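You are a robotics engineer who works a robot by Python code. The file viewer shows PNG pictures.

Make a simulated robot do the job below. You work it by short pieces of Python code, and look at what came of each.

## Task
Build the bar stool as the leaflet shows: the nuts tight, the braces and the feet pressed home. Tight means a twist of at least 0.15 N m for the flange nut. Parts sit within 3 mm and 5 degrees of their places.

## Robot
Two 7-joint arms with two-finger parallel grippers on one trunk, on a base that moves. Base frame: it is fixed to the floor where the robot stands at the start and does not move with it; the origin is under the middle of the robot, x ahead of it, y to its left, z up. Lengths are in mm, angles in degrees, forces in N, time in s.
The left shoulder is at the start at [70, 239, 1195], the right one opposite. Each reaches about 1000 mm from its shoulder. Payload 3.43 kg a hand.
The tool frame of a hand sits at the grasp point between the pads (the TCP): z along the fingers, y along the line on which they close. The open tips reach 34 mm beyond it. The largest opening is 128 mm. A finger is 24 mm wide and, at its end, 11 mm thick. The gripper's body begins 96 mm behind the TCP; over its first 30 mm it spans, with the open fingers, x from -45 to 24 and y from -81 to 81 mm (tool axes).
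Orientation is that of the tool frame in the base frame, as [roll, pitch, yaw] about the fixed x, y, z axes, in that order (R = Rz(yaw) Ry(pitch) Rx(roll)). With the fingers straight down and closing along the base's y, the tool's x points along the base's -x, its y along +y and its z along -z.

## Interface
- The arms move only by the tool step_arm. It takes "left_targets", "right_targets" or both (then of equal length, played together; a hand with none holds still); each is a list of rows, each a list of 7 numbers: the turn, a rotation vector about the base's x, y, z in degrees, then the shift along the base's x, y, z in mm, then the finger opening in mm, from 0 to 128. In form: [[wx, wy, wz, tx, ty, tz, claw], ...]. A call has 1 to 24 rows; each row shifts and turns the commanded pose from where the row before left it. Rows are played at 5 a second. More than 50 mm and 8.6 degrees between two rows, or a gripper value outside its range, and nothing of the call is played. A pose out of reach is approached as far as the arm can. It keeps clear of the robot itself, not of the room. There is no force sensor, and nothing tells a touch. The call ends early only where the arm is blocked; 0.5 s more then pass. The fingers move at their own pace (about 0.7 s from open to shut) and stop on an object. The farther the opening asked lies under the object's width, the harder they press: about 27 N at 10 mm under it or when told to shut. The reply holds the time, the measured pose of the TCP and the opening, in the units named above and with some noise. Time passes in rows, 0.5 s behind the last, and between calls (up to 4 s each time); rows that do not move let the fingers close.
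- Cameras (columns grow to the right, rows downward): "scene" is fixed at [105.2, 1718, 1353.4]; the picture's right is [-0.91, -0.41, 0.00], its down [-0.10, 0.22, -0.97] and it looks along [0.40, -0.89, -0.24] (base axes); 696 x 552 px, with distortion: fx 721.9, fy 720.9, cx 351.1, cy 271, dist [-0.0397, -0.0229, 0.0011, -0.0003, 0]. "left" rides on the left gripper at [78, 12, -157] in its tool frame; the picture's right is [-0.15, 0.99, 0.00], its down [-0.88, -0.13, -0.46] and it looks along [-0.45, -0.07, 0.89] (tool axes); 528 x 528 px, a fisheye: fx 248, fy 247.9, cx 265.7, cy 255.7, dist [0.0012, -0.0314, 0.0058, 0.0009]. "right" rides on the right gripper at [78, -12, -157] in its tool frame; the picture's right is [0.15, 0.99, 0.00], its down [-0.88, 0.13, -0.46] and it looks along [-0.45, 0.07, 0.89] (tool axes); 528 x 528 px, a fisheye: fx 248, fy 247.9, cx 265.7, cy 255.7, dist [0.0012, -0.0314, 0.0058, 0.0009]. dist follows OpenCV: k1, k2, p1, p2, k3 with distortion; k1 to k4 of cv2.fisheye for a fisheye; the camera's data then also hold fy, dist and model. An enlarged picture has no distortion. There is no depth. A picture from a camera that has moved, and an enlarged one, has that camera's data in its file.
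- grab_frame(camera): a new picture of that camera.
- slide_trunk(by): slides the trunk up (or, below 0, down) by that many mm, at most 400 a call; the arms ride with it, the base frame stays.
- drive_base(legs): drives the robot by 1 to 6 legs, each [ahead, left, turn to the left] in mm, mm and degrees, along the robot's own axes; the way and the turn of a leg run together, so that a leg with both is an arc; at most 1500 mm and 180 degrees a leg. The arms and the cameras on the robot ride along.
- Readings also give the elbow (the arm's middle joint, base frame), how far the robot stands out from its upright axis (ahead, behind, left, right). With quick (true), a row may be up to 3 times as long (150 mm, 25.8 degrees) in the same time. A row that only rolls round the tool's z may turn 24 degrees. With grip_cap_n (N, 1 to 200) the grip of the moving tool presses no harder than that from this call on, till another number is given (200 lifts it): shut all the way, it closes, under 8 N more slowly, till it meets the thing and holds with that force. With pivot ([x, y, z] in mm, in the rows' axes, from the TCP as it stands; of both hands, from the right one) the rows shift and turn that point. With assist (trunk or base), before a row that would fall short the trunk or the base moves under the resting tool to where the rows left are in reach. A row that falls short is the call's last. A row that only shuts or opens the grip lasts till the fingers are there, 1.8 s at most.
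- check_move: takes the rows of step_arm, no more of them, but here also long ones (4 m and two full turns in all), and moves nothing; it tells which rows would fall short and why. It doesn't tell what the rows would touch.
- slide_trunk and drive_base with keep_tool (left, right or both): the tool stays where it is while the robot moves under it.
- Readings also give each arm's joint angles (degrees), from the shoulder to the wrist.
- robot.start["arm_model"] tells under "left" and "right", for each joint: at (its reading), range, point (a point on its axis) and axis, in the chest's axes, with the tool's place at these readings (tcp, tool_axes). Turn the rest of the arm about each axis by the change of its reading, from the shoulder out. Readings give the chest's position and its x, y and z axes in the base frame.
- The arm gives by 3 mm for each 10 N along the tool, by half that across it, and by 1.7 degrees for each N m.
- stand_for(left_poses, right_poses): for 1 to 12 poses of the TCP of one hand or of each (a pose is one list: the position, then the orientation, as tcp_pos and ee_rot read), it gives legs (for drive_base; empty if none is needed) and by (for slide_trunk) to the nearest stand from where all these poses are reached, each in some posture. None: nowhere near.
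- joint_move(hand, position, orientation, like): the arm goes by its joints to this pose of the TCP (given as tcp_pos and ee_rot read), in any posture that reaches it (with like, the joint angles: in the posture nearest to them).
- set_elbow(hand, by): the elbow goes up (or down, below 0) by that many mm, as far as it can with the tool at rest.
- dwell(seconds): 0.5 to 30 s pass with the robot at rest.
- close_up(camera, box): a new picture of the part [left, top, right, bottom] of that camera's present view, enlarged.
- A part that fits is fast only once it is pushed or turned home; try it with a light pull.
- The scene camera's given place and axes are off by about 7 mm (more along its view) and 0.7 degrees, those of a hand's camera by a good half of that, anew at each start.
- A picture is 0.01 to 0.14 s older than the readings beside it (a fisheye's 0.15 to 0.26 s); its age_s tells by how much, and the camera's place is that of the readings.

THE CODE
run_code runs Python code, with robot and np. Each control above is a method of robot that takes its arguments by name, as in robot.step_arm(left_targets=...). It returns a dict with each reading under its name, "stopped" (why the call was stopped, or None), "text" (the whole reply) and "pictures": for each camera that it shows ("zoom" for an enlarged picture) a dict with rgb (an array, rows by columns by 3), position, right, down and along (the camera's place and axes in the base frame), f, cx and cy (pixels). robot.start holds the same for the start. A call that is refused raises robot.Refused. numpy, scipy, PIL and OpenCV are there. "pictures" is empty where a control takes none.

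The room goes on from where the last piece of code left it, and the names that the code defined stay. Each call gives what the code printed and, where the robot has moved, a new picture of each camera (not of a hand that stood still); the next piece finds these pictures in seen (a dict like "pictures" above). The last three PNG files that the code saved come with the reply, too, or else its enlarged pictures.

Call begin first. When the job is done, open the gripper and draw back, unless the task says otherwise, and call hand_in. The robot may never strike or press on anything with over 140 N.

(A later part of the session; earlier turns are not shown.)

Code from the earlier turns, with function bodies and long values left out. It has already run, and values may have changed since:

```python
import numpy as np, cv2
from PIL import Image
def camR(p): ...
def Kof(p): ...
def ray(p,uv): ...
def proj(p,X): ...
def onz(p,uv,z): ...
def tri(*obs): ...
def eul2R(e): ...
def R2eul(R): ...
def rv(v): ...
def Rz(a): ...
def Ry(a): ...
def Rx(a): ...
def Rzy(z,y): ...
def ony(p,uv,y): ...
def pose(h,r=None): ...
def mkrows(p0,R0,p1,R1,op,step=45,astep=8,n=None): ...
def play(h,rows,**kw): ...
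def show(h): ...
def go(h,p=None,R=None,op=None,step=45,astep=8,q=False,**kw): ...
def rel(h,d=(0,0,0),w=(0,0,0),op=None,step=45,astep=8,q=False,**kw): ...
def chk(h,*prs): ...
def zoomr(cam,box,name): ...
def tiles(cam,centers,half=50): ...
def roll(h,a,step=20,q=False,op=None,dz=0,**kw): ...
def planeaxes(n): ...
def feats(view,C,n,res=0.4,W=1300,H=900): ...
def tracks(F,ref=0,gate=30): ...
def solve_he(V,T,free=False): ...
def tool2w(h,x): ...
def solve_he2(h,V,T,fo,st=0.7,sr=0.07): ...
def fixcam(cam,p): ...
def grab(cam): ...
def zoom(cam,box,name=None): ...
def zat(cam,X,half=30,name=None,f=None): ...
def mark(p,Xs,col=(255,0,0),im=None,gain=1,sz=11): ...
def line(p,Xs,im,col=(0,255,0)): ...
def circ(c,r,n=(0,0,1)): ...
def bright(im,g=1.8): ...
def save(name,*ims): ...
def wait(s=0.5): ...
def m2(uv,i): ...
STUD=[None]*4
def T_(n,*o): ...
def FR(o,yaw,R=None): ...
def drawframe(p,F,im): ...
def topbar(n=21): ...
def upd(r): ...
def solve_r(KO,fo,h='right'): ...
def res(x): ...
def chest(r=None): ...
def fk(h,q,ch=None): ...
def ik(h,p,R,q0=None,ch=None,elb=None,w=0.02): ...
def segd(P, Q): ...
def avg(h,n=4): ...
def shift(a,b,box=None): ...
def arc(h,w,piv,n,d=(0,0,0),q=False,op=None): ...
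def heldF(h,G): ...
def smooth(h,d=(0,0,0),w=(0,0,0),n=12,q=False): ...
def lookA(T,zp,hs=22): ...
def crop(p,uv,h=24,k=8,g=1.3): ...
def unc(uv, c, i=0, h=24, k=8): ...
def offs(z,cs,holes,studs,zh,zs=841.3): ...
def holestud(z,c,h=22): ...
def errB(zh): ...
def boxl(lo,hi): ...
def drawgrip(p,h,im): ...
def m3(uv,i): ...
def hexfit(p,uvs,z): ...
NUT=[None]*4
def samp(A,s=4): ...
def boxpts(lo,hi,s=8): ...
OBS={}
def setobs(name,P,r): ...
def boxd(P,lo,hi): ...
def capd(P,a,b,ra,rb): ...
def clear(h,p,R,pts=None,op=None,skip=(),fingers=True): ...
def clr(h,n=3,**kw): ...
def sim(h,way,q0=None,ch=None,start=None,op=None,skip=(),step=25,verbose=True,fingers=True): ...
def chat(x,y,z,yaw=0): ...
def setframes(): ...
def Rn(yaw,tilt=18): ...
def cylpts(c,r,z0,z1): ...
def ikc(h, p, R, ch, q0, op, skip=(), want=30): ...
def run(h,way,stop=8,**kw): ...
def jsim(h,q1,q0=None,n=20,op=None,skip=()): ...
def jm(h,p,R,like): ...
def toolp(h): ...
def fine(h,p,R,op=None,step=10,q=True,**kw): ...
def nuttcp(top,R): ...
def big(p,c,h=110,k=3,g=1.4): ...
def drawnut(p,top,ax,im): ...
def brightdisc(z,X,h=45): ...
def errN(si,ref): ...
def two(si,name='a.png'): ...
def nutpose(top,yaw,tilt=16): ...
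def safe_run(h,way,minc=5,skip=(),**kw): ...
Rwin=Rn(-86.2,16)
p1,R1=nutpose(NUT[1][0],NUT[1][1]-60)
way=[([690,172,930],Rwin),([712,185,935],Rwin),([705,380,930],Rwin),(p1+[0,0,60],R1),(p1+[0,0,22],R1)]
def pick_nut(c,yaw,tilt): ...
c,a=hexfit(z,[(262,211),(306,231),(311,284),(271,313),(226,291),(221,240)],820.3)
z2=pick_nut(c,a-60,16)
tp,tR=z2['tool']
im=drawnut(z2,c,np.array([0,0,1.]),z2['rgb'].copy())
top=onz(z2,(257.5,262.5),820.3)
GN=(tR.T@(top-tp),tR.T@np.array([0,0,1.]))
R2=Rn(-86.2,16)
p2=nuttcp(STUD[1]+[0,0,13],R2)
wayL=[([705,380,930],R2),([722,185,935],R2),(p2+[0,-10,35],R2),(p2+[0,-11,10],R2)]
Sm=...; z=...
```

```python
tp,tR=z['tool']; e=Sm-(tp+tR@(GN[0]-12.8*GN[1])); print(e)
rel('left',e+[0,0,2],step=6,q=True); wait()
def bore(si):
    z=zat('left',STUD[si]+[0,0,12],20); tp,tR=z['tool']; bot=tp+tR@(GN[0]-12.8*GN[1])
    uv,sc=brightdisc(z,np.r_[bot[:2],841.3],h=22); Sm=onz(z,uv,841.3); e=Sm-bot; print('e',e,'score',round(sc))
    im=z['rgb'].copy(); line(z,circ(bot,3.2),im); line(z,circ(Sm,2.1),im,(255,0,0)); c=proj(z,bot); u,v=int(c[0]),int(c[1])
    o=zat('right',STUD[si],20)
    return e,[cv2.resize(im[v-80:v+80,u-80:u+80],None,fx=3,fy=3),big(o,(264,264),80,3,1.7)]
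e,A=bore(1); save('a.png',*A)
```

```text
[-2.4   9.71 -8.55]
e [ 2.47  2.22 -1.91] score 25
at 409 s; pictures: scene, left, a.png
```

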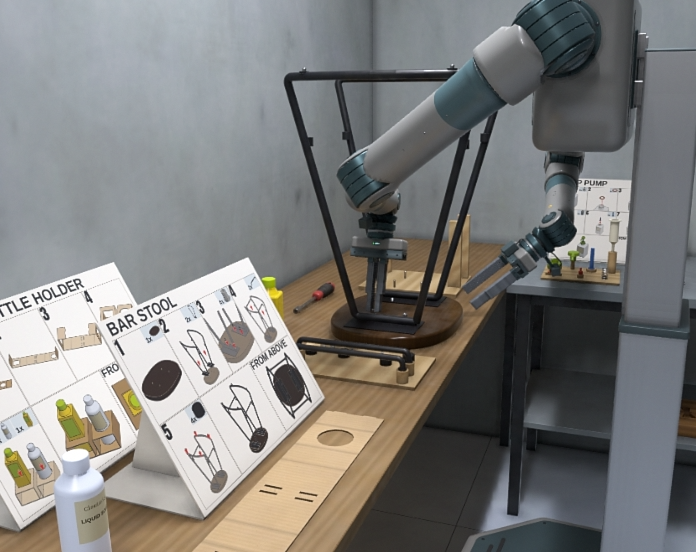

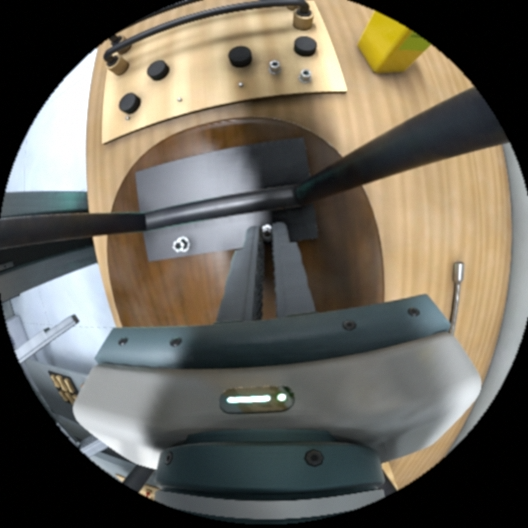

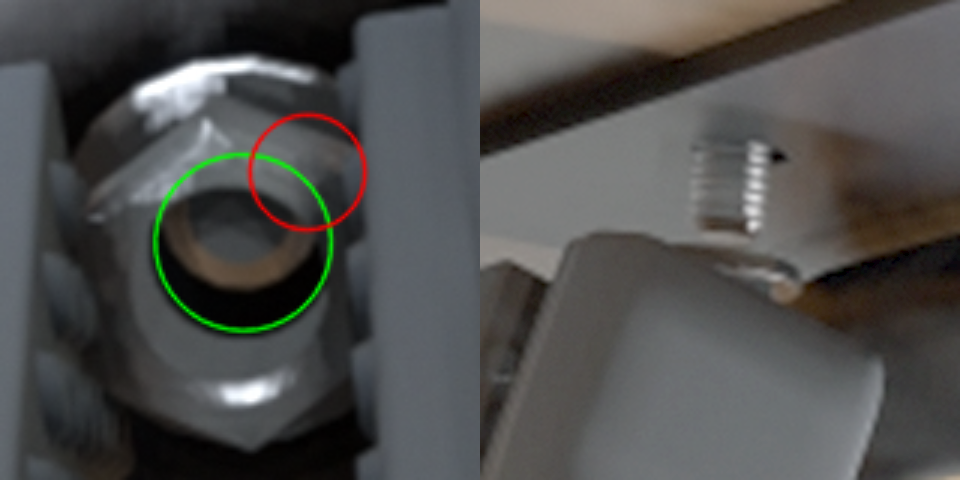

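```python
def bore(si):
    z=zat('left',STUD[si]+[0,0,12],20); tp,tR=z['tool']; bot=tp+tR@(GN[0]-12.8*GN[1]); print('bottom',bot-STUD[si])
    im=bright(z['rgb'],1.4); line(z,circ(bot,3.2),im); c=proj(z,bot); u,v=int(c[0]),int(c[1])
    o=zat('right',STUD[si],20)
    return [cv2.resize(im[v-80:v+80,u-80:u+80],None,fx=3,fy=3),big(o,(264,264),80,3,1.7)]
rel('left',[0,0.85,-2.5],q=True); wait(); A=bore(1)
rel('left',[0,0,-3],q=True); wait(); B=bore(1); save('a.png',*A,*B)
```

```text
bottom [-0.52 -0.16  0.37]
bottom [-0.92 -0.14 -1.42]
at 412 s; pictures: scene, left, a.png
```

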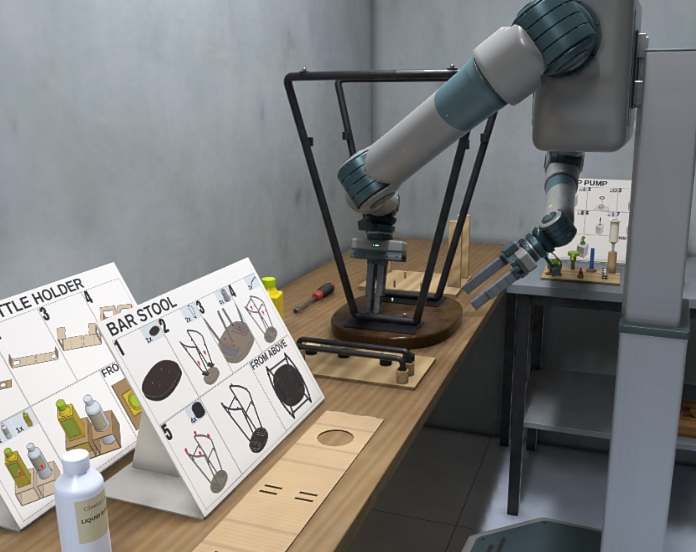

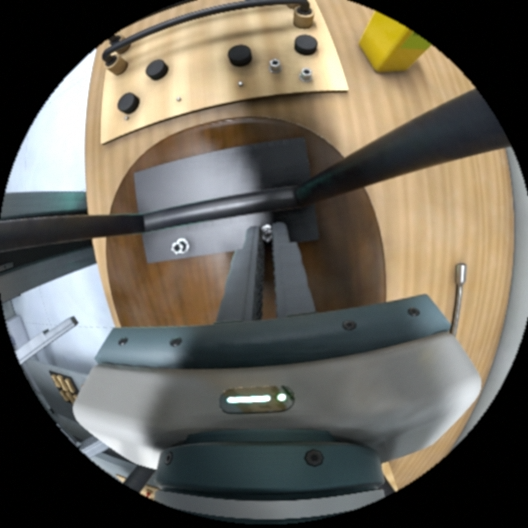

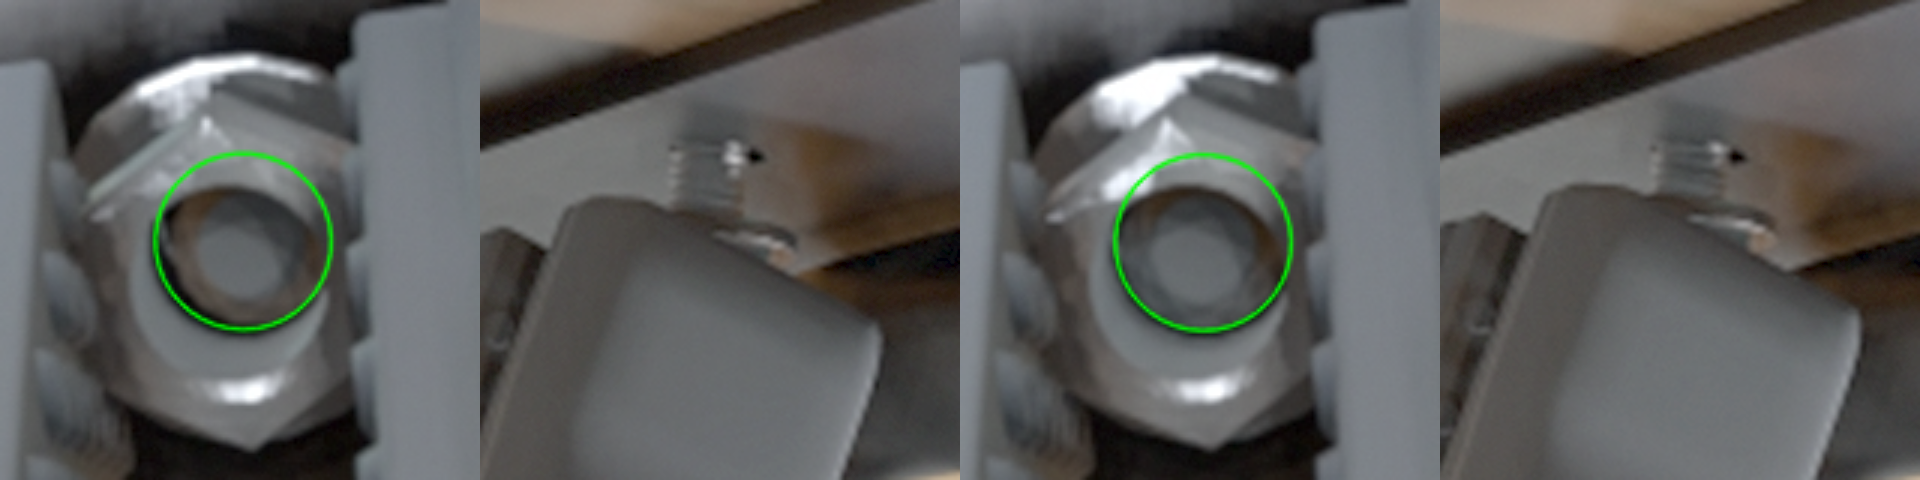

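```python
def start_nut(si,a=-24,vy=-2):
    tp,tR=toolp('left'); p0,_=pose('left'); piv=p0+tR@(GN[0]-12.8*GN[1])
    arc('left',[0,0,a],piv,6,d=[0,0,-0.3]); wait(); print(clr('left',skip=('seat',)))
    rel('left',[0,0,1.2],q=True); rel('left',op=15,q=True); wait(); rel('left',[0,vy,18],step=6); wait()
    setobs('n%d'%si,cylpts(STUD[si],6,839,852),0)
    return two(si)
B=start_nut(1); save('b.png',*B)
p1,R1=nutpose(NUT[3][0],NUT[3][1]-120,-16)
print(clear('left',p1,R1,op=18,skip=('nut3','table'))[:4])
way=[([735,175,935],Rwin),([722,185,935],Rwin),([715,380,930],Rwin),(p1+[0,0,70],R1),(p1+[0,0,22],R1)]
if safe_run('left',way,op=18):
    wait(); z=zat('left',NUT[3][0],30); save('a.png',mark(z,[NUT[3][0]]))
```

```text
left [754.1 177.9 877.1] [179.9 -16.2  69.7] op 9.3 q [  56.1    0.5 -100.3   78.3   50.8  -89.4  -24. ] elb [ 676.   432.  1207.4] t 413.5
[(1.6, 'tip-1', 'Abase'), (6.0, 'tip1', 'Abase'), (19.9, 'fin-1', 'Abase')]
left [751.8 174.  894.3] [-179.9  -16.1   69.6] op 15.3 q [ 57.2   0.9 -99.4  80.7  51.8 -91.3 -23.4] elb [ 680.6  434.9 1218. ] t 416.8
[(-2.4, 'body', 'bottle'), (8.7, 'tip-1', 'nut2'), (12.2, 'tip-1', 'foot3'), (13.5, 'fin-1', 'foot3')]
[735. 175. 935.] err 0.0 (22.8, 'tip1', 'n1') q [  56.    2.  -92.   83.   56. -100.   -2.] elb [ 678.  438. 1215.]
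[722. 185. 935.] err 0.0 (48.4, 'tip1', 'n1') q [  56.    3.  -92.   87.   56. -101.   -0.] elb [ 676.  451. 1211.]
[715. 380. 930.] err 0.0 (36.9, 'body', 'Atube') q [ 56.  29. -93. 106.  54. -96.  -5.] elb [ 643.  636. 1232.]
[817.75 364.96 914.56] err 0.0 (25.6, 'body', 'bottle') q [ 55.  33. -83.  85.  77. -68. -66.] elb [ 633.  666. 1244.]
[817.75 364.96 866.56] err 0.0 (1.8, 'body', 'bottle') q [ 52.  31. -84.  78.  76. -64. -70.] elb [ 628.  649. 1221.]
NOT RUN
at 417 s; pictures: scene, left, b.png
```

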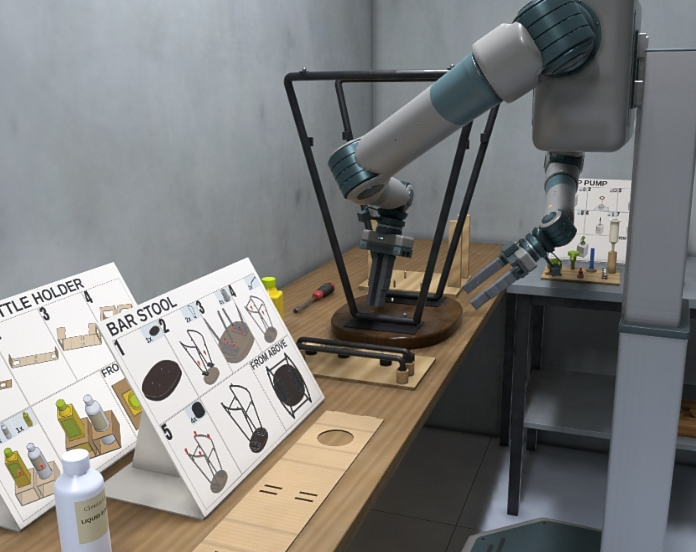

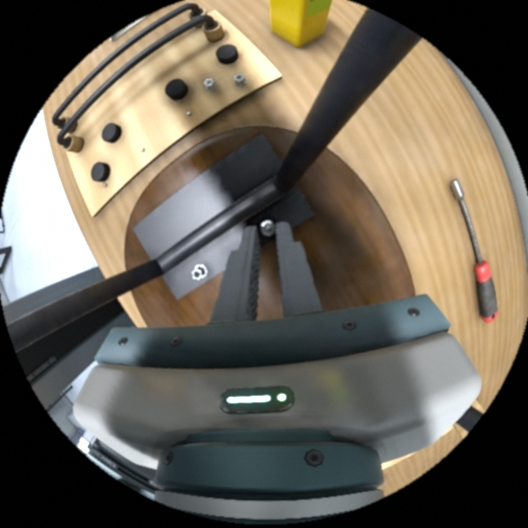

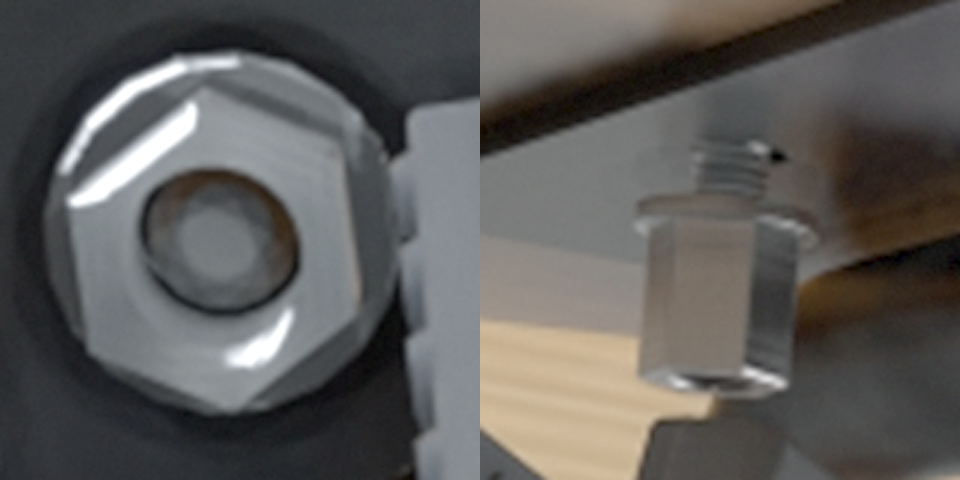

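```python
p1,R1=nutpose(NUT[2][0],NUT[2][1],-16)
print(clear('left',p1,R1,op=18,skip=('nut2','table'))[:4])
p3,R3=nutpose(NUT[3][0],NUT[3][1]-60,-16); print(clear('left',p3,R3,op=18,skip=('nut2','nut3','table'))[:4])
way=[([735,175,935],Rwin),([722,185,935],Rwin),([715,380,930],Rwin),(p1+[0,0,70],R1),(p1+[0,0,22],R1)]
if safe_run('left',way,op=18):
    wait(); z=zat('left',NUT[2][0],30); save('a.png',mark(z,[NUT[2][0]]))
```

```text
[(11.5, 'tip1', 'foot2'), (13.1, 'fin1', 'foot2'), (13.7, 'tip-1', 'foot2'), (14.8, 'fin-1', 'foot2')]
[(5.9, 'tip1', 'foot3'), (10.4, 'fin1', 'foot3'), (30.1, 'tip-1', 'foot3'), (30.8, 'fin-1', 'foot3')]
[735. 175. 935.] err 0.0 (22.8, 'tip1', 'n1') q [  56.    2.  -92.   83.   56. -100.   -2.] elb [ 678.  438. 1215.]
[722. 185. 935.] err 0.0 (48.4, 'tip1', 'n1') q [  56.    3.  -92.   87.   56. -101.   -0.] elb [ 676.  451. 1211.]
[715. 380. 930.] err 0.0 (36.9, 'body', 'Atube') q [ 56.  29. -93. 106.  54. -96.  -5.] elb [ 643.  636. 1232.]
[769.04 372.95 914.56] err 0.0 (48.8, 'tip1', 'brace0') q [ 39.  38. -73. 109.  37. -75.  43.] elb [ 554.  697. 1183.]
[769.04 372.95 866.56] err 0.0 (13.7, 'tip-1', 'nut2') q [ 36.  36. -74. 103.  34. -69.  42.] elb [ 545.  686. 1167.]
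at [735.5 176.4 934.5] q [  56.    2.  -91.   84.   56. -100.   -2.] elb [ 676.  442. 1214.] [(46.8, 'tip1', 'Atube'), (47.1, 'tip1', 'n1')]
at [722.1 185.4 936.1] q [  55.    3.  -92.   88.   55. -101.   -0.] elb [ 673.  454. 1209.] [(49.4, 'tip1', 'n1'), (50.9, 'tip-1', 'Abase')]
at [715.1 380.3 928.7] q [ 55.  29. -93. 107.  53. -97.  -4.] elb [ 640.  639. 1228.] [(52.5, 'tip-1', 'brace0'), (52.5, 'tip1', 'brace0')]
at [768.9 372.1 915.8] q [ 39.  38. -73. 110.  37. -76.  43.] elb [ 555.  698. 1181.] [(51.5, 'tip1', 'brace0'), (58.4, 'fin1', 'brace0')]
at [769.8 373.8 867.9] q [ 36.  36. -74. 103.  34. -70.  42.] elb [ 544.  690. 1165.] [(14.6, 'tip-1', 'nut2'), (15.1, 'tip1', 'nut2')]
at 425 s; pictures: scene, left, a.png
```

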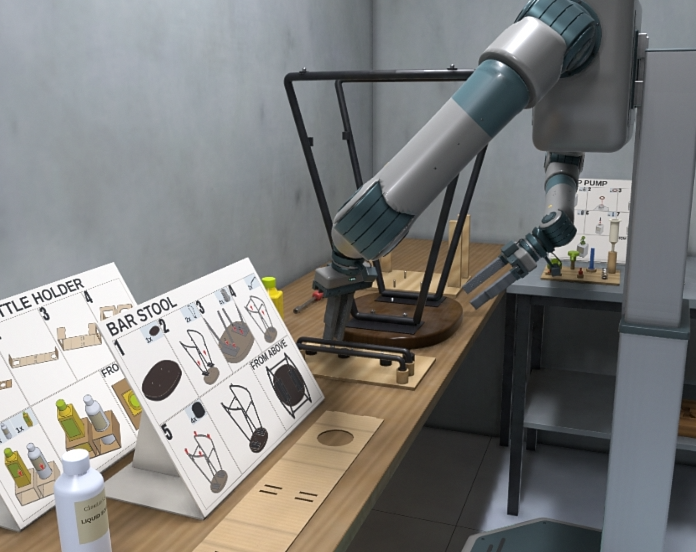

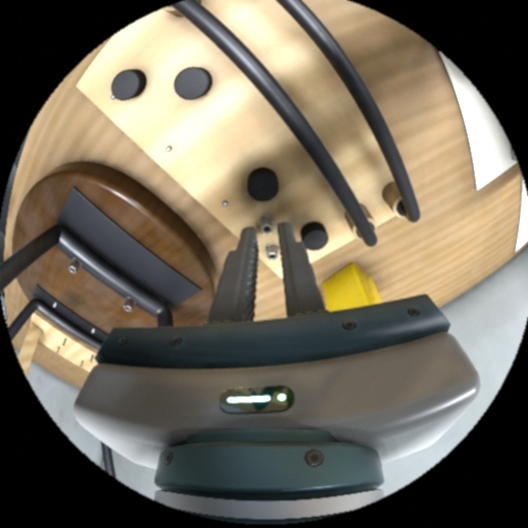

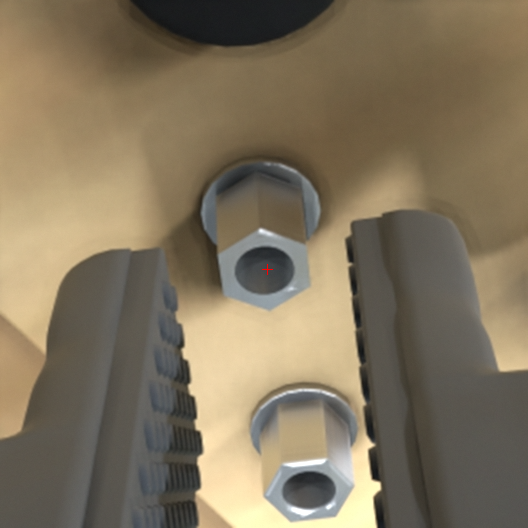

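```python
c,a=hexfit(z,[(260,229),(306,245),(311,285),(269,310),(223,294),(218,253)],820.3)
z2=pick_nut(c,a,-16); tp,tR=z2['tool']; im=drawnut(z2,c,np.array([0,0,1.]),z2['rgb'].copy()); save('a.png',cv2.resize(im[154:374,154:374],None,fx=3,fy=3))
```

```text
c [780.49 367.27 820.3 ] R 5.756204506830084 corner angle -28.043227070963198
fine err [ 0.6   0.04 -0.63] [ 0.14 -0.03  0.41]
fine err [-0.46  0.83 -0.92] [-0.33 -0.13 -0.16]
left [767.7 375.5 845.4] [-179.7   16.2  151.8] op 9.1 q [ 35.4  35.8 -75.5 100.1  33.9 -65.6  38.1] elb [ 539.9  688.1 1158.9] t 429.9
at 430 s; pictures: scene, left, a.png
```

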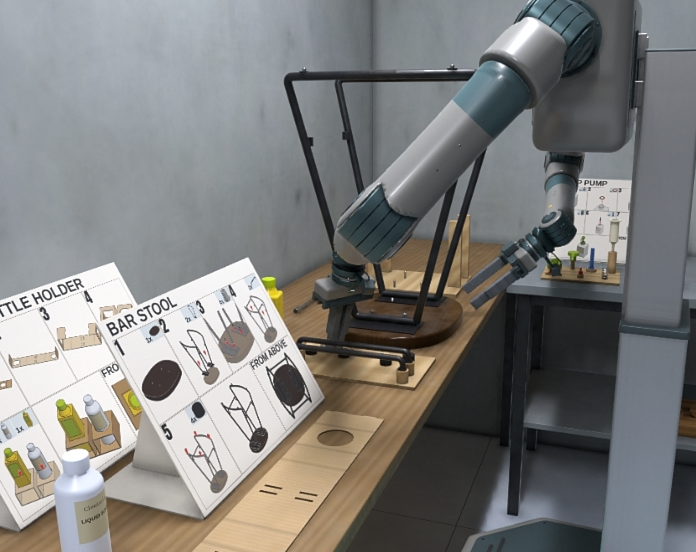

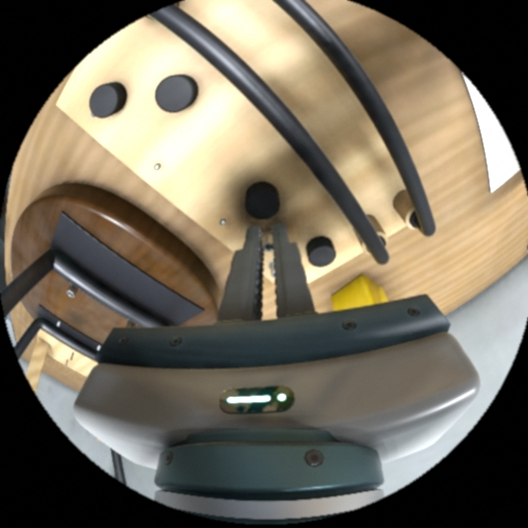

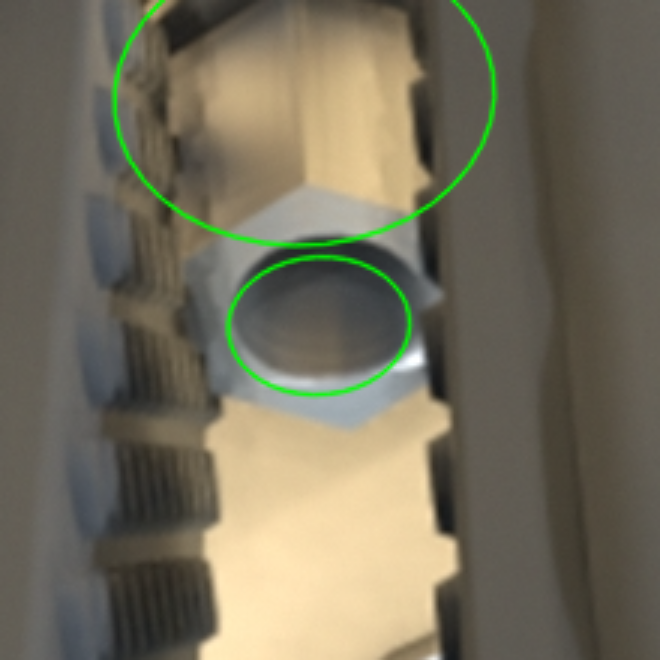

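```python
top=onz(z2,(263.2,256.2),820.3); GN=(tR.T@(top-tp),tR.T@np.array([0,0,1.])); print(GN); OBS.pop('nut2')
rel('left',[0,0,15],step=8,q=True); rel('left',[0,0,55],q=True)
R2=Rn(-86.2,-16); p2=nuttcp(STUD[3]+[0,0,13],R2)
wayL=[([715,330,935],R2),([722,120,935],R2),(p2+[0,5,35],R2),(p2+[0,0,14],R2)]
if safe_run('left',wayL):
    wait(); z=zat('left',STUD[3]+[0,0,10],25); o=zat('right',STUD[3]+[0,0,8],25); s=zat('scene',STUD[3]+[0,0,8],20)
    tp,tR=z['tool']; top=tp+tR@GN[0]; ax=tR@GN[1]
    save('a.png',drawnut(z,top,ax,mark(z,[STUD[3]],gain=1.4)),drawnut(o,top,ax,mark(o,[STUD[3]],gain=1.4)),s)
```

```text
(array([-5.79, -0.11, 27.33]), array([-0.28, -0.  , -0.96]))
[715. 330. 935.] err 0.0 (60.4, 'tip1', 'foot2') q [ 50.  39. -86. 111.  57. -66. -13.] elb [ 594.  705. 1232.]
[722. 120. 935.] err 0.0 (42.1, 'body', 'Atube') q [ 51.  12. -87.  96.  53. -73.  -3.] elb [ 655.  516. 1191.]
[768.    51.27 914.03] err 0.0 (31.5, 'tip1', 'Btube') q [ 52.   1. -86.  77.  55. -68. -10.] elb [ 661.  434. 1194.]
[768.    46.27 893.03] err 0.0 (15.2, 'tip-1', 'Bbase') q [ 51.  -1. -87.  73.  55. -66. -12.] elb [ 655.  424. 1187.]
at [714.8 330.4 936.7] q [ 51.  39. -87. 112.  56. -66. -12.] elb [ 595.  707. 1231.] [(78.0, 'tip-1', 'seat'), (78.1, 'tip1', 'seat')]
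at [721.7 120.1 932.8] q [ 51.  12. -87.  97.  52. -73.  -2.] elb [ 655.  520. 1191.] [(63.9, 'body', 'Atube'), (64.8, 'tip-1', 'seat')]
at [767.  53. 916.] q [ 52.   2. -86.  78.  55. -69.  -9.] elb [ 662.  440. 1192.] [(33.8, 'tip1', 'Btube'), (38.0, 'tip1', 'Bbase')]
at [770.   47.1 890.5] q [ 51.  -0. -87.  74.  54. -67. -12.] elb [ 655.  428. 1187.] [(13.8, 'tip1', 'Bbase'), (13.9, 'tip-1', 'Bbase')]
at 438 s; pictures: scene, left, a.png
```

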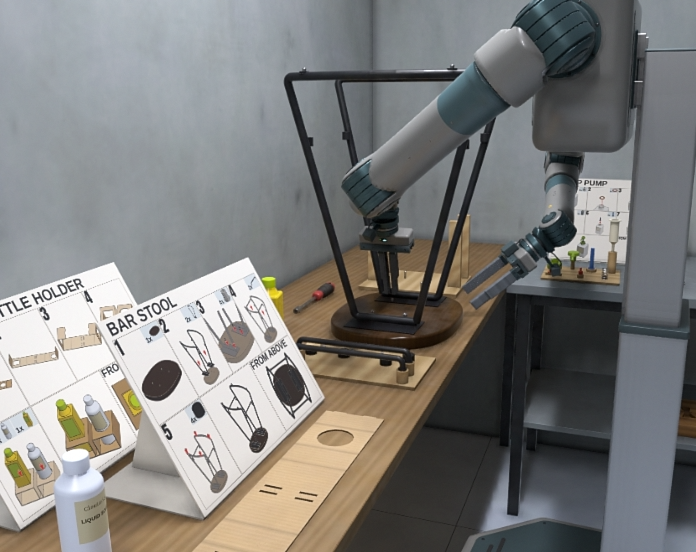

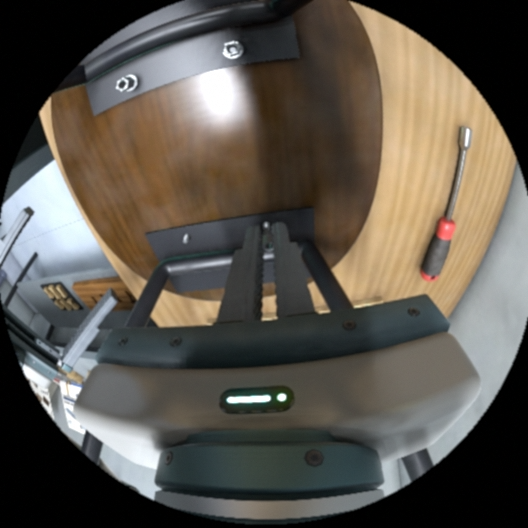

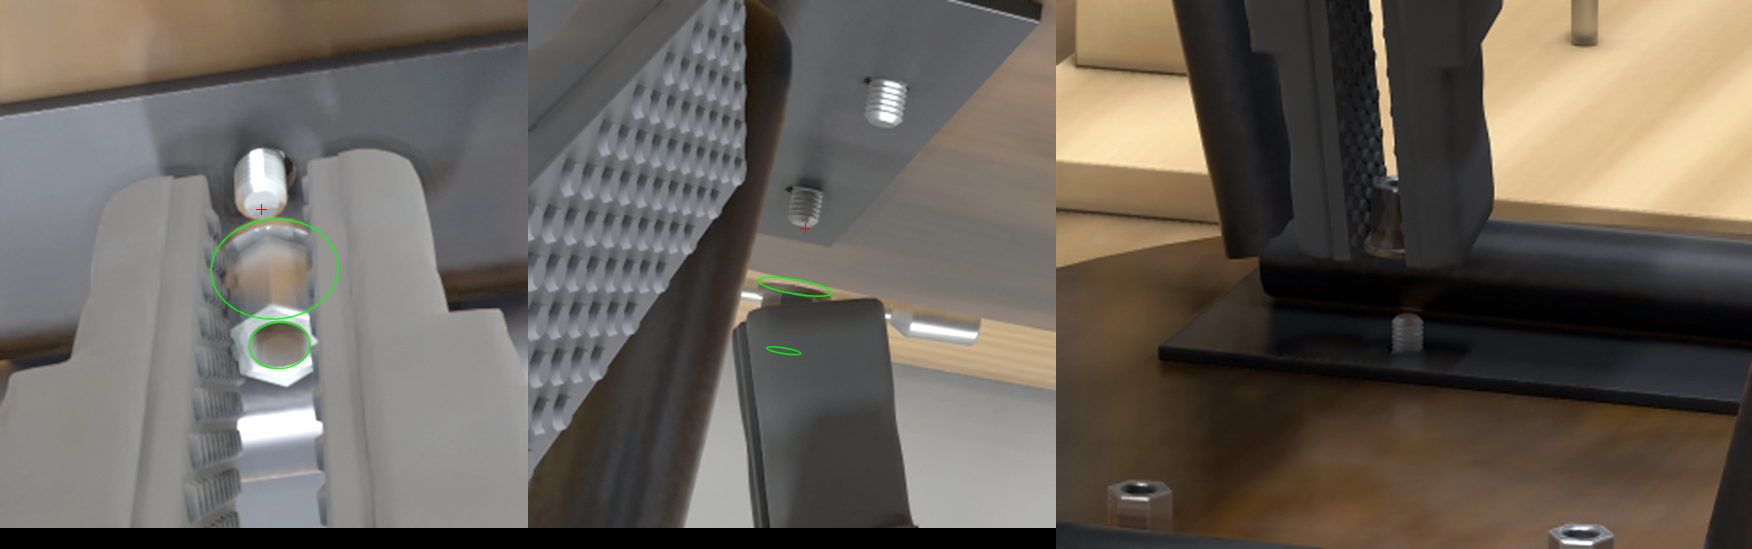

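```python
Sm=onz(z,(261,203),841.3); e=Sm-(top-12.8*ax); print(e)
rel('left',e+[0,0,2.5],step=6,q=True); wait()
def viewB(si):
    z=zat('left',STUD[si]+[0,0,4],20); tp,tR=z['tool']; bot=tp+tR@(GN[0]-12.8*GN[1]); print('bottom',bot-STUD[si])
    o=zat('right',STUD[si],20); s=zat('scene',STUD[si],20)
    return [big(z,(264,264),80,3,1.4),big(o,(264,264),80,3,1.7),big(s,(348,274),80,3,1.7)]
A=viewB(3); save('a.png',*A)
```

```text
[ -0.96   0.69 -11.62]
bottom [ 0.61 -0.57  4.31]
at 439 s; pictures: scene, left, a.png
```

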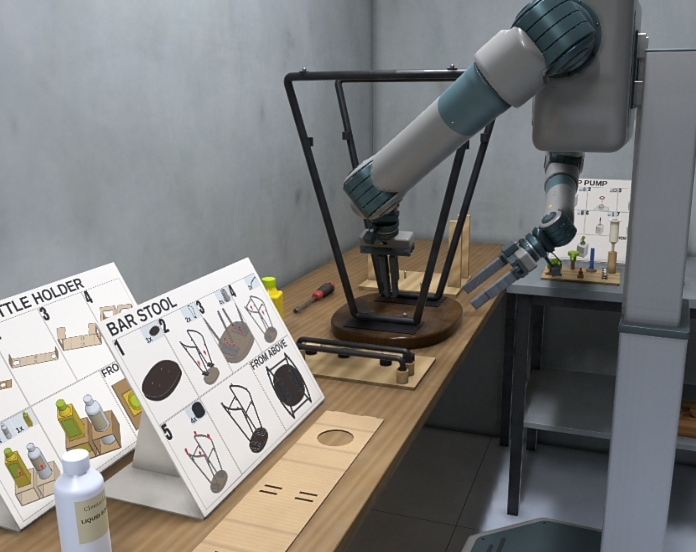

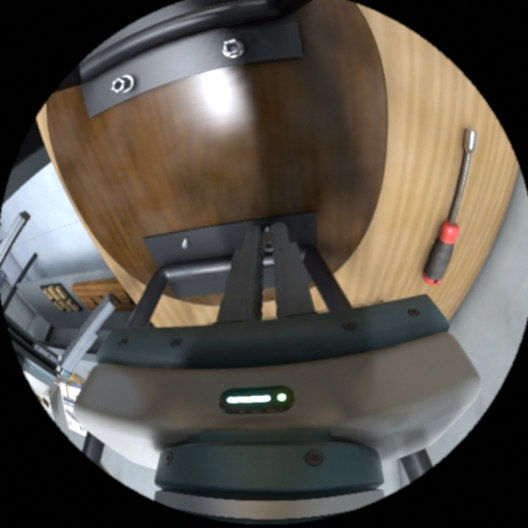

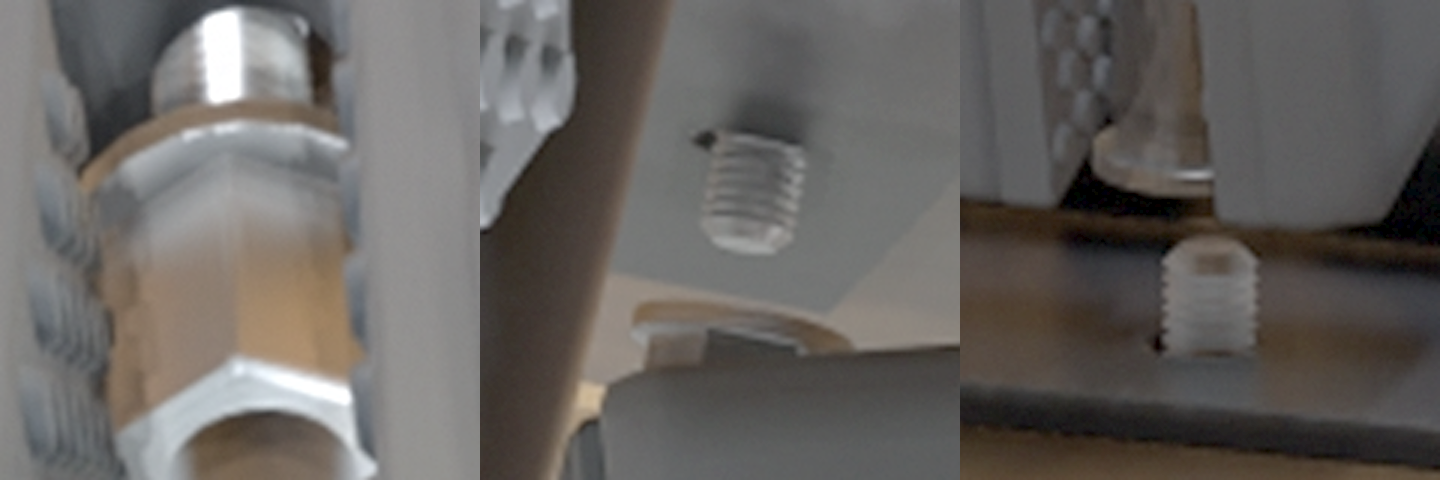

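```python
rel('left',[-0.3,-0.5,-4.5],q=True); wait(); A=viewB(3)
rel('left',[0,0,-3.5],q=True); wait(); B=viewB(3)
Image.fromarray(np.vstack([np.hstack(A),np.hstack(B)])).save('a.png')
```

```text
bottom [-0.03 -1.22 -0.74]
bottom [ 0.48 -1.9  -2.72]
at 441 s; pictures: scene, left, a.png
```

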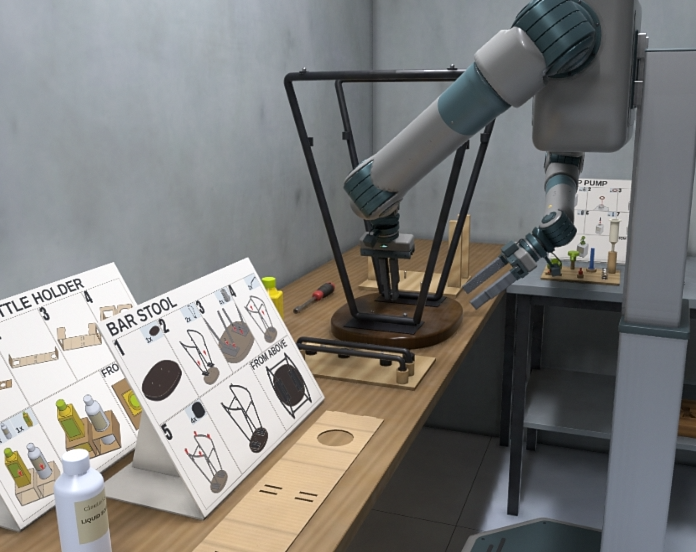

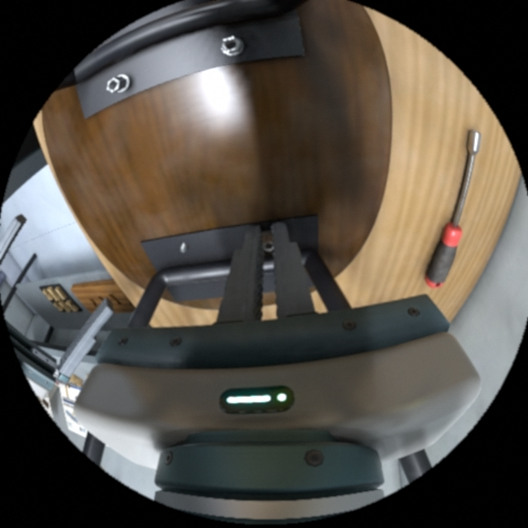

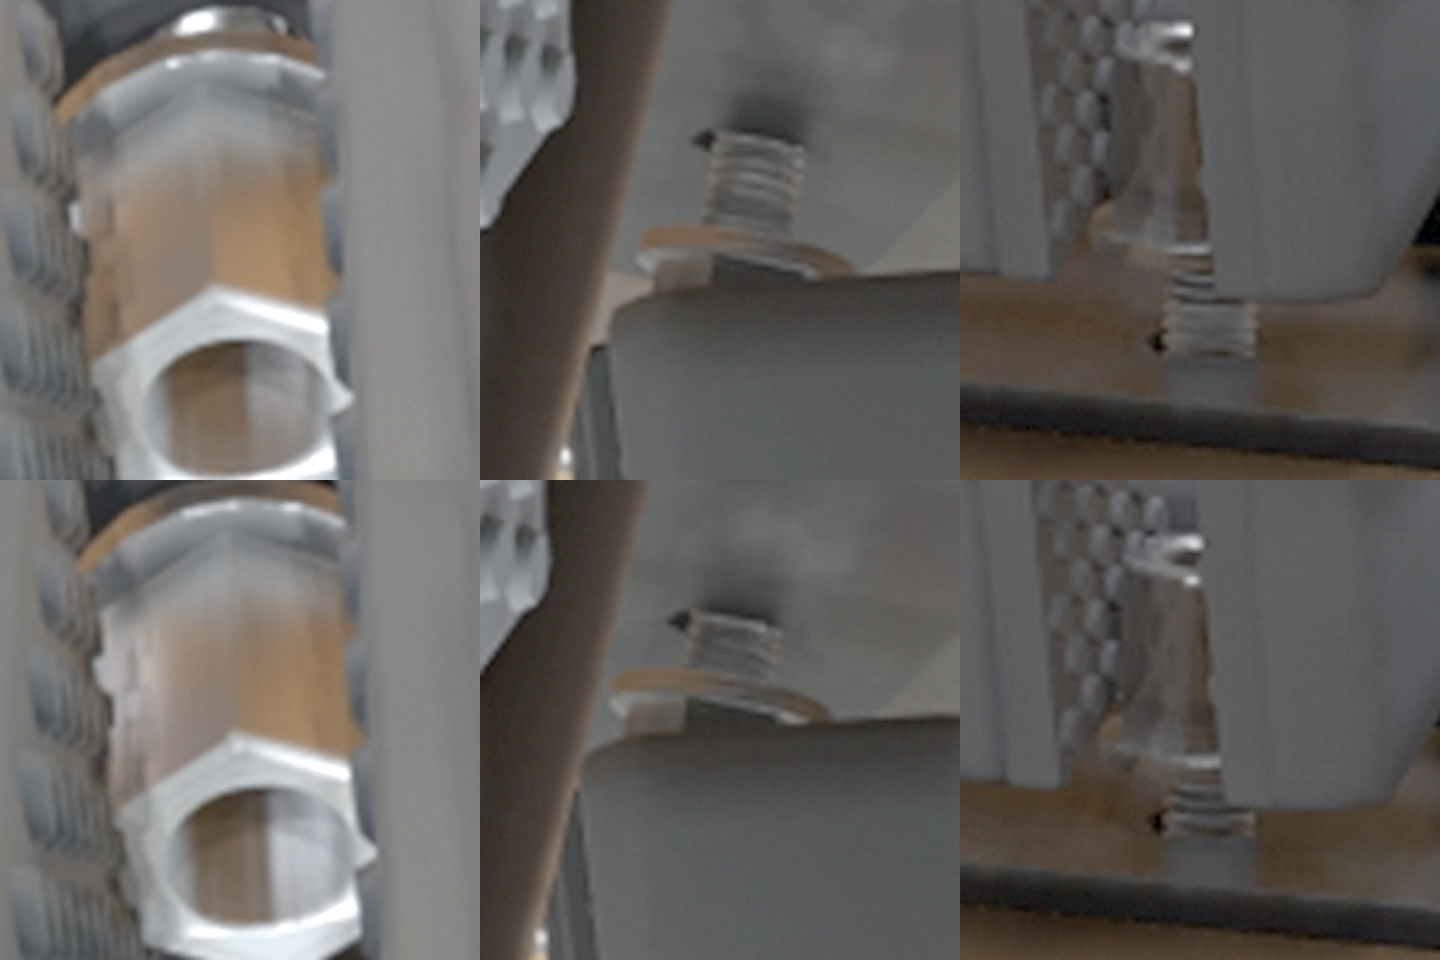

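```python
B=start_nut(3,-20,2); save('b.png',*viewB(3))
RwB=Rn(-86.2,-16)
p1,R1=nutpose(NUT[3][0],NUT[3][1]-60,-16)
way=[([745,60,935],RwB),([722,120,935],RwB),([715,330,935],RwB),(p1+[0,0,70],R1),(p1+[0,0,22],R1)]
if safe_run('left',way,op=18):
    wait(); z=zat('left',NUT[3][0],30); save('a.png',mark(z,[NUT[3][0]]))
```

```text
left [772.2  45.4 875.2] [-179.6   15.9   74.1] op 9.3 q [ 52.7  -2.9 -89.2  65.1  64.6 -64.6 -37.7] elb [ 659.4  410.4 1194.3] t 443.1
[(3.2, 'tip1', 'Bbase'), (7.0, 'tip-1', 'Bbase'), (17.9, 'body', 'Btube')]
left [771.5  46.8 894.2] [-179.7   16.    73.5] op 14.9 q [ 53.8  -2.  -88.6  68.   64.8 -66.4 -36.6] elb [ 666.2  413.3 1202. ] t 446.7
bottom [-1.1   0.41 15.13]
[745.  60. 935.] err 0.0 (29.7, 'tip1', 'n3') q [ 52.   4. -86.  85.  54. -72.  -6.] elb [ 661.  452. 1193.]
[722. 120. 935.] err 0.0 (63.4, 'tip1', 'n3') q [ 51.  12. -86.  96.  52. -73.  -3.] elb [ 652.  516. 1188.]
[715. 330. 935.] err 0.0 (42.1, 'body', 'Atube') q [ 50.  39. -85. 111.  57. -66. -14.] elb [ 591.  704. 1230.]
[805.06 363.93 914.56] err 0.0 (57.4, 'body', 'bottle') q [ 47.  38. -78. 100.  52. -65.   7.] elb [ 588.  694. 1216.]
[805.06 363.93 866.56] err 0.0 (13.1, 'tip1', 'foot3') q [ 44.  35. -79.  93.  51. -60.   4.] elb [ 581.  680. 1196.]
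at [745.1  58.8 933.5] q [ 53.   3. -88.  85.  54. -71.  -4.] elb [ 667.  454. 1197.] [(50.3, 'tip1', 'n3'), (51.8, 'tip1', 'Btube')]
at [723.3 118.9 935.6] q [ 52.  12. -88.  97.  53. -73.  -1.] elb [ 658.  518. 1191.] [(66.5, 'body', 'Atube'), (67.6, 'tip-1', 'seat')]
at [714.6 331.9 937.8] q [ 51.  39. -87. 112.  57. -66. -12.] elb [ 598.  710. 1236.] [(79.6, 'tip-1', 'seat'), (79.8, 'tip1', 'seat')]
at [803.5 364.8 911.5] q [ 48.  38. -81. 101.  52. -64.   8.] elb [ 590.  699. 1218.] [(55.2, 'tip1', 'foot3'), (56.6, 'tip1', 'nut3')]
at [803.4 364.4 868.8] q [ 45.  36. -81.  94.  51. -59.   6.] elb [ 586.  688. 1201.] [(14.5, 'tip1', 'foot3'), (15.7, 'tip1', 'nut3')]
at 455 s; pictures: scene, left, b.png, a.png
```

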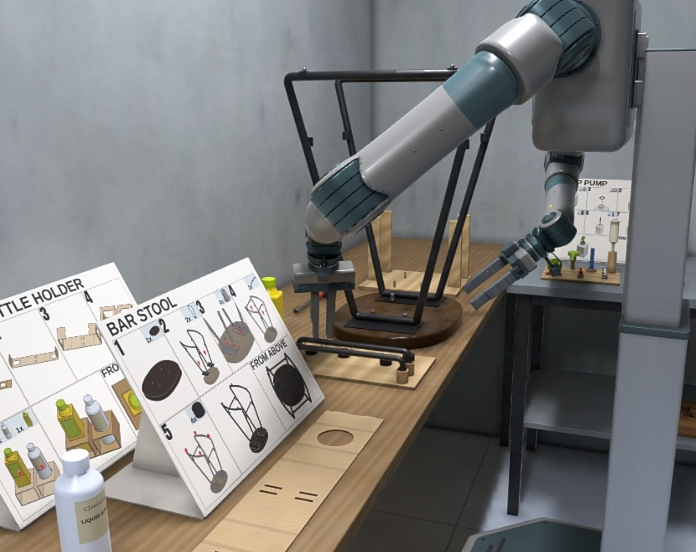

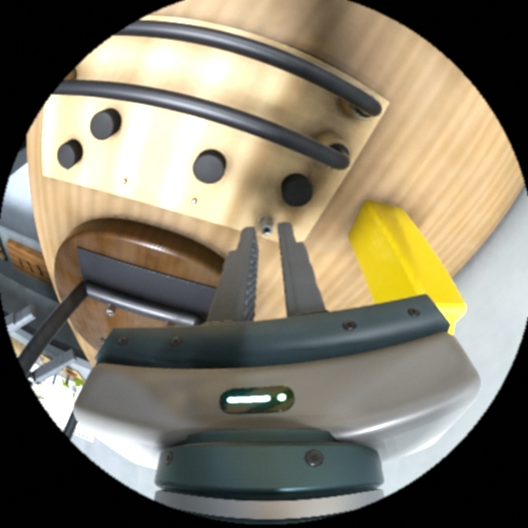

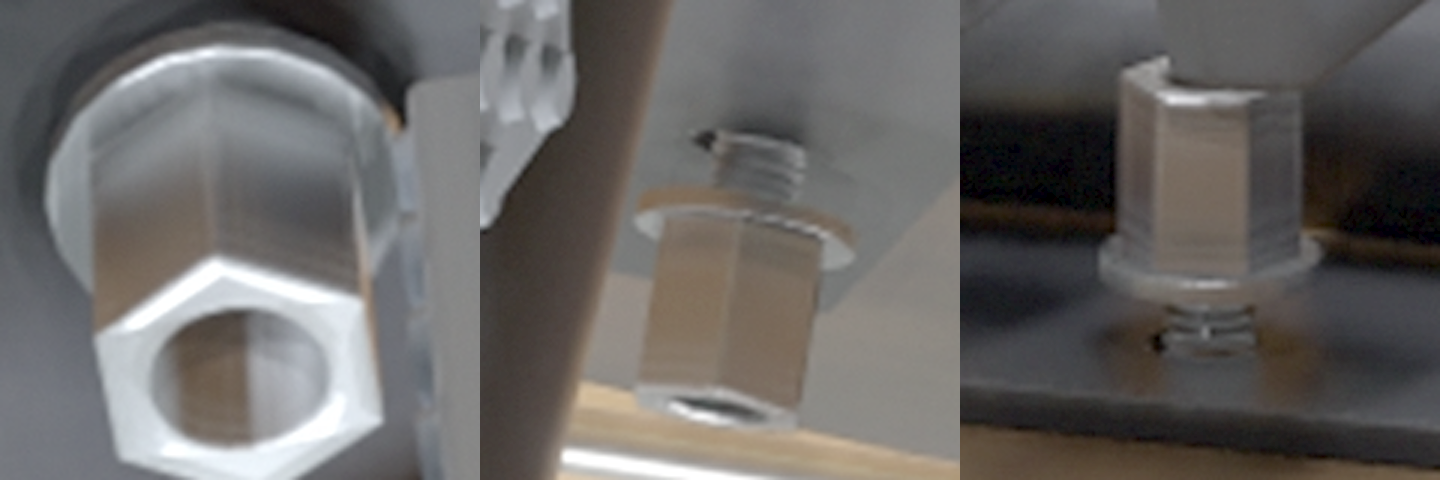

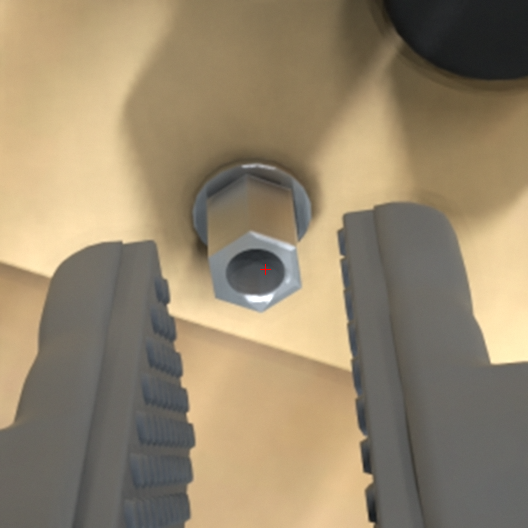

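```python
c,a=hexfit(z,[(251,231),(296,246),(302,287),(261,312),(215,296),(209,257)],820.3)
z2=pick_nut(c+[0,0,0.7],a-60,-16); tp,tR=z2['tool']; im=drawnut(z2,c,np.array([0,0,1.]),z2['rgb'].copy()); save('a.png',cv2.resize(im[154:374,154:374],None,fx=3,fy=3))
```

```text
c [811.56 352.58 820.3 ] R 5.752716658385733 corner angle 3.2201986483096676
fine err [ 1.31  0.57 -1.31] [-0.   -0.35 -0.05]
fine err [ 0.35 -1.53 -0.02] [-0.03 -0.38 -0.1 ]
left [804.8 361.5 845.4] [-179.9   15.9  123.2] op 9.3 q [ 44.4  34.3 -81.9  90.9  50.6 -57.2   3.3] elb [ 583.9  675.  1194.4] t 461.1
at 461 s; pictures: scene, left, a.png
```

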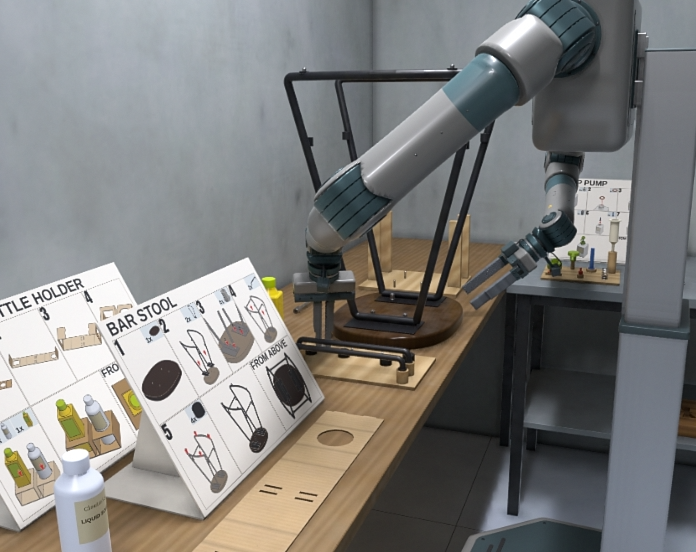

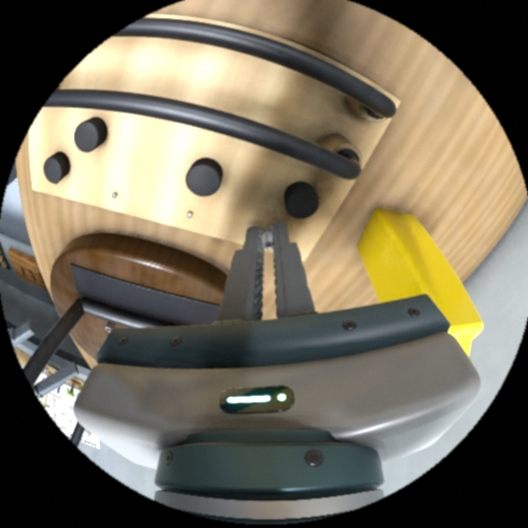

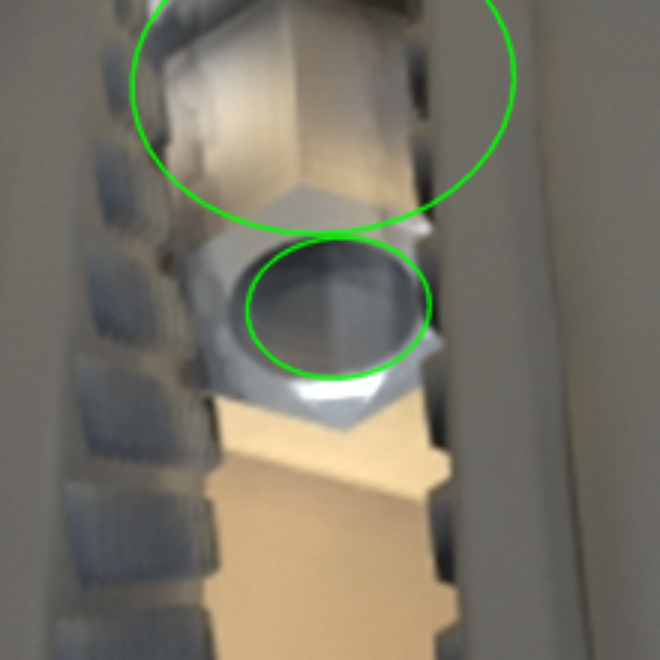

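```python
top=onz(z2,(261.5,256.2),820.3); GN=(tR.T@(top-tp),tR.T@np.array([0,0,1.])); print(GN); OBS.pop('nut3')
rel('left',[0,0,15],step=8,q=True); rel('left',[0,0,55],q=True)
R2=Rn(-86.2,-16); p2=nuttcp(STUD[2]+[0,0,13],R2)
wayL=[([715,330,935],R2),([722,120,935],R2),(p2+[5,5,35],R2),(p2+[0,0,13],R2)]
if safe_run('left',wayL):
    wait(); z=zat('left',STUD[2]+[0,0,10],25); o=zat('right',STUD[2]+[0,0,8],25); s=zat('scene',STUD[2]+[0,0,8],20)
    tp,tR=z['tool']; top=tp+tR@GN[0]; ax=tR@GN[1]
    save('a.png',drawnut(z,top,ax,mark(z,[STUD[2]],gain=1.4)),drawnut(o,top,ax,mark(o,[STUD[2]],gain=1.4)),s)
```

```text
(array([-4.04, -0.04, 27.57]), array([-0.27, -0.  , -0.96]))
[715. 330. 935.] err 0.0 (72.6, 'tip-1', 'foot2') q [ 51.  39. -88. 112.  57. -65. -13.] elb [ 599.  705. 1236.]
[722. 120. 935.] err 0.0 (42.1, 'body', 'Atube') q [ 52.  12. -88.  96.  53. -72.  -2.] elb [ 659.  516. 1194.]
[693.2   44.35 914.67] err 0.0 (35.2, 'tip-1', 'Bbase') q [ 50.   2. -90.  89.  49. -72.   1.] elb [ 649.  443. 1176.]
[688.2   39.35 892.67] err 0.0 (13.9, 'tip-1', 'Bbase') q [ 48.   1. -91.  86.  48. -70.   1.] elb [ 641.  436. 1167.]
at [714.9 331.6 935.6] q [ 51.  39. -87. 112.  57. -66. -12.] elb [ 597.  708. 1235.] [(77.3, 'tip-1', 'seat'), (77.4, 'tip1', 'seat')]
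at [719.9 120.  934.4] q [ 52.  12. -88.  97.  52. -73.  -2.] elb [ 656.  519. 1189.] [(63.4, 'body', 'Atube'), (66.4, 'tip-1', 'seat')]
at [693.3  43.6 915.4] q [ 50.   2. -90.  89.  49. -72.   2.] elb [ 650.  442. 1175.] [(35.2, 'tip-1', 'Btube'), (35.5, 'tip-1', 'Bbase')]
at [689.9  38.4 894.4] q [ 48.   1. -91.  86.  48. -70.   1.] elb [ 642.  438. 1167.] [(14.6, 'tip1', 'Bbase'), (14.7, 'tip-1', 'Bbase')]
at 470 s; pictures: scene, left, a.png
```

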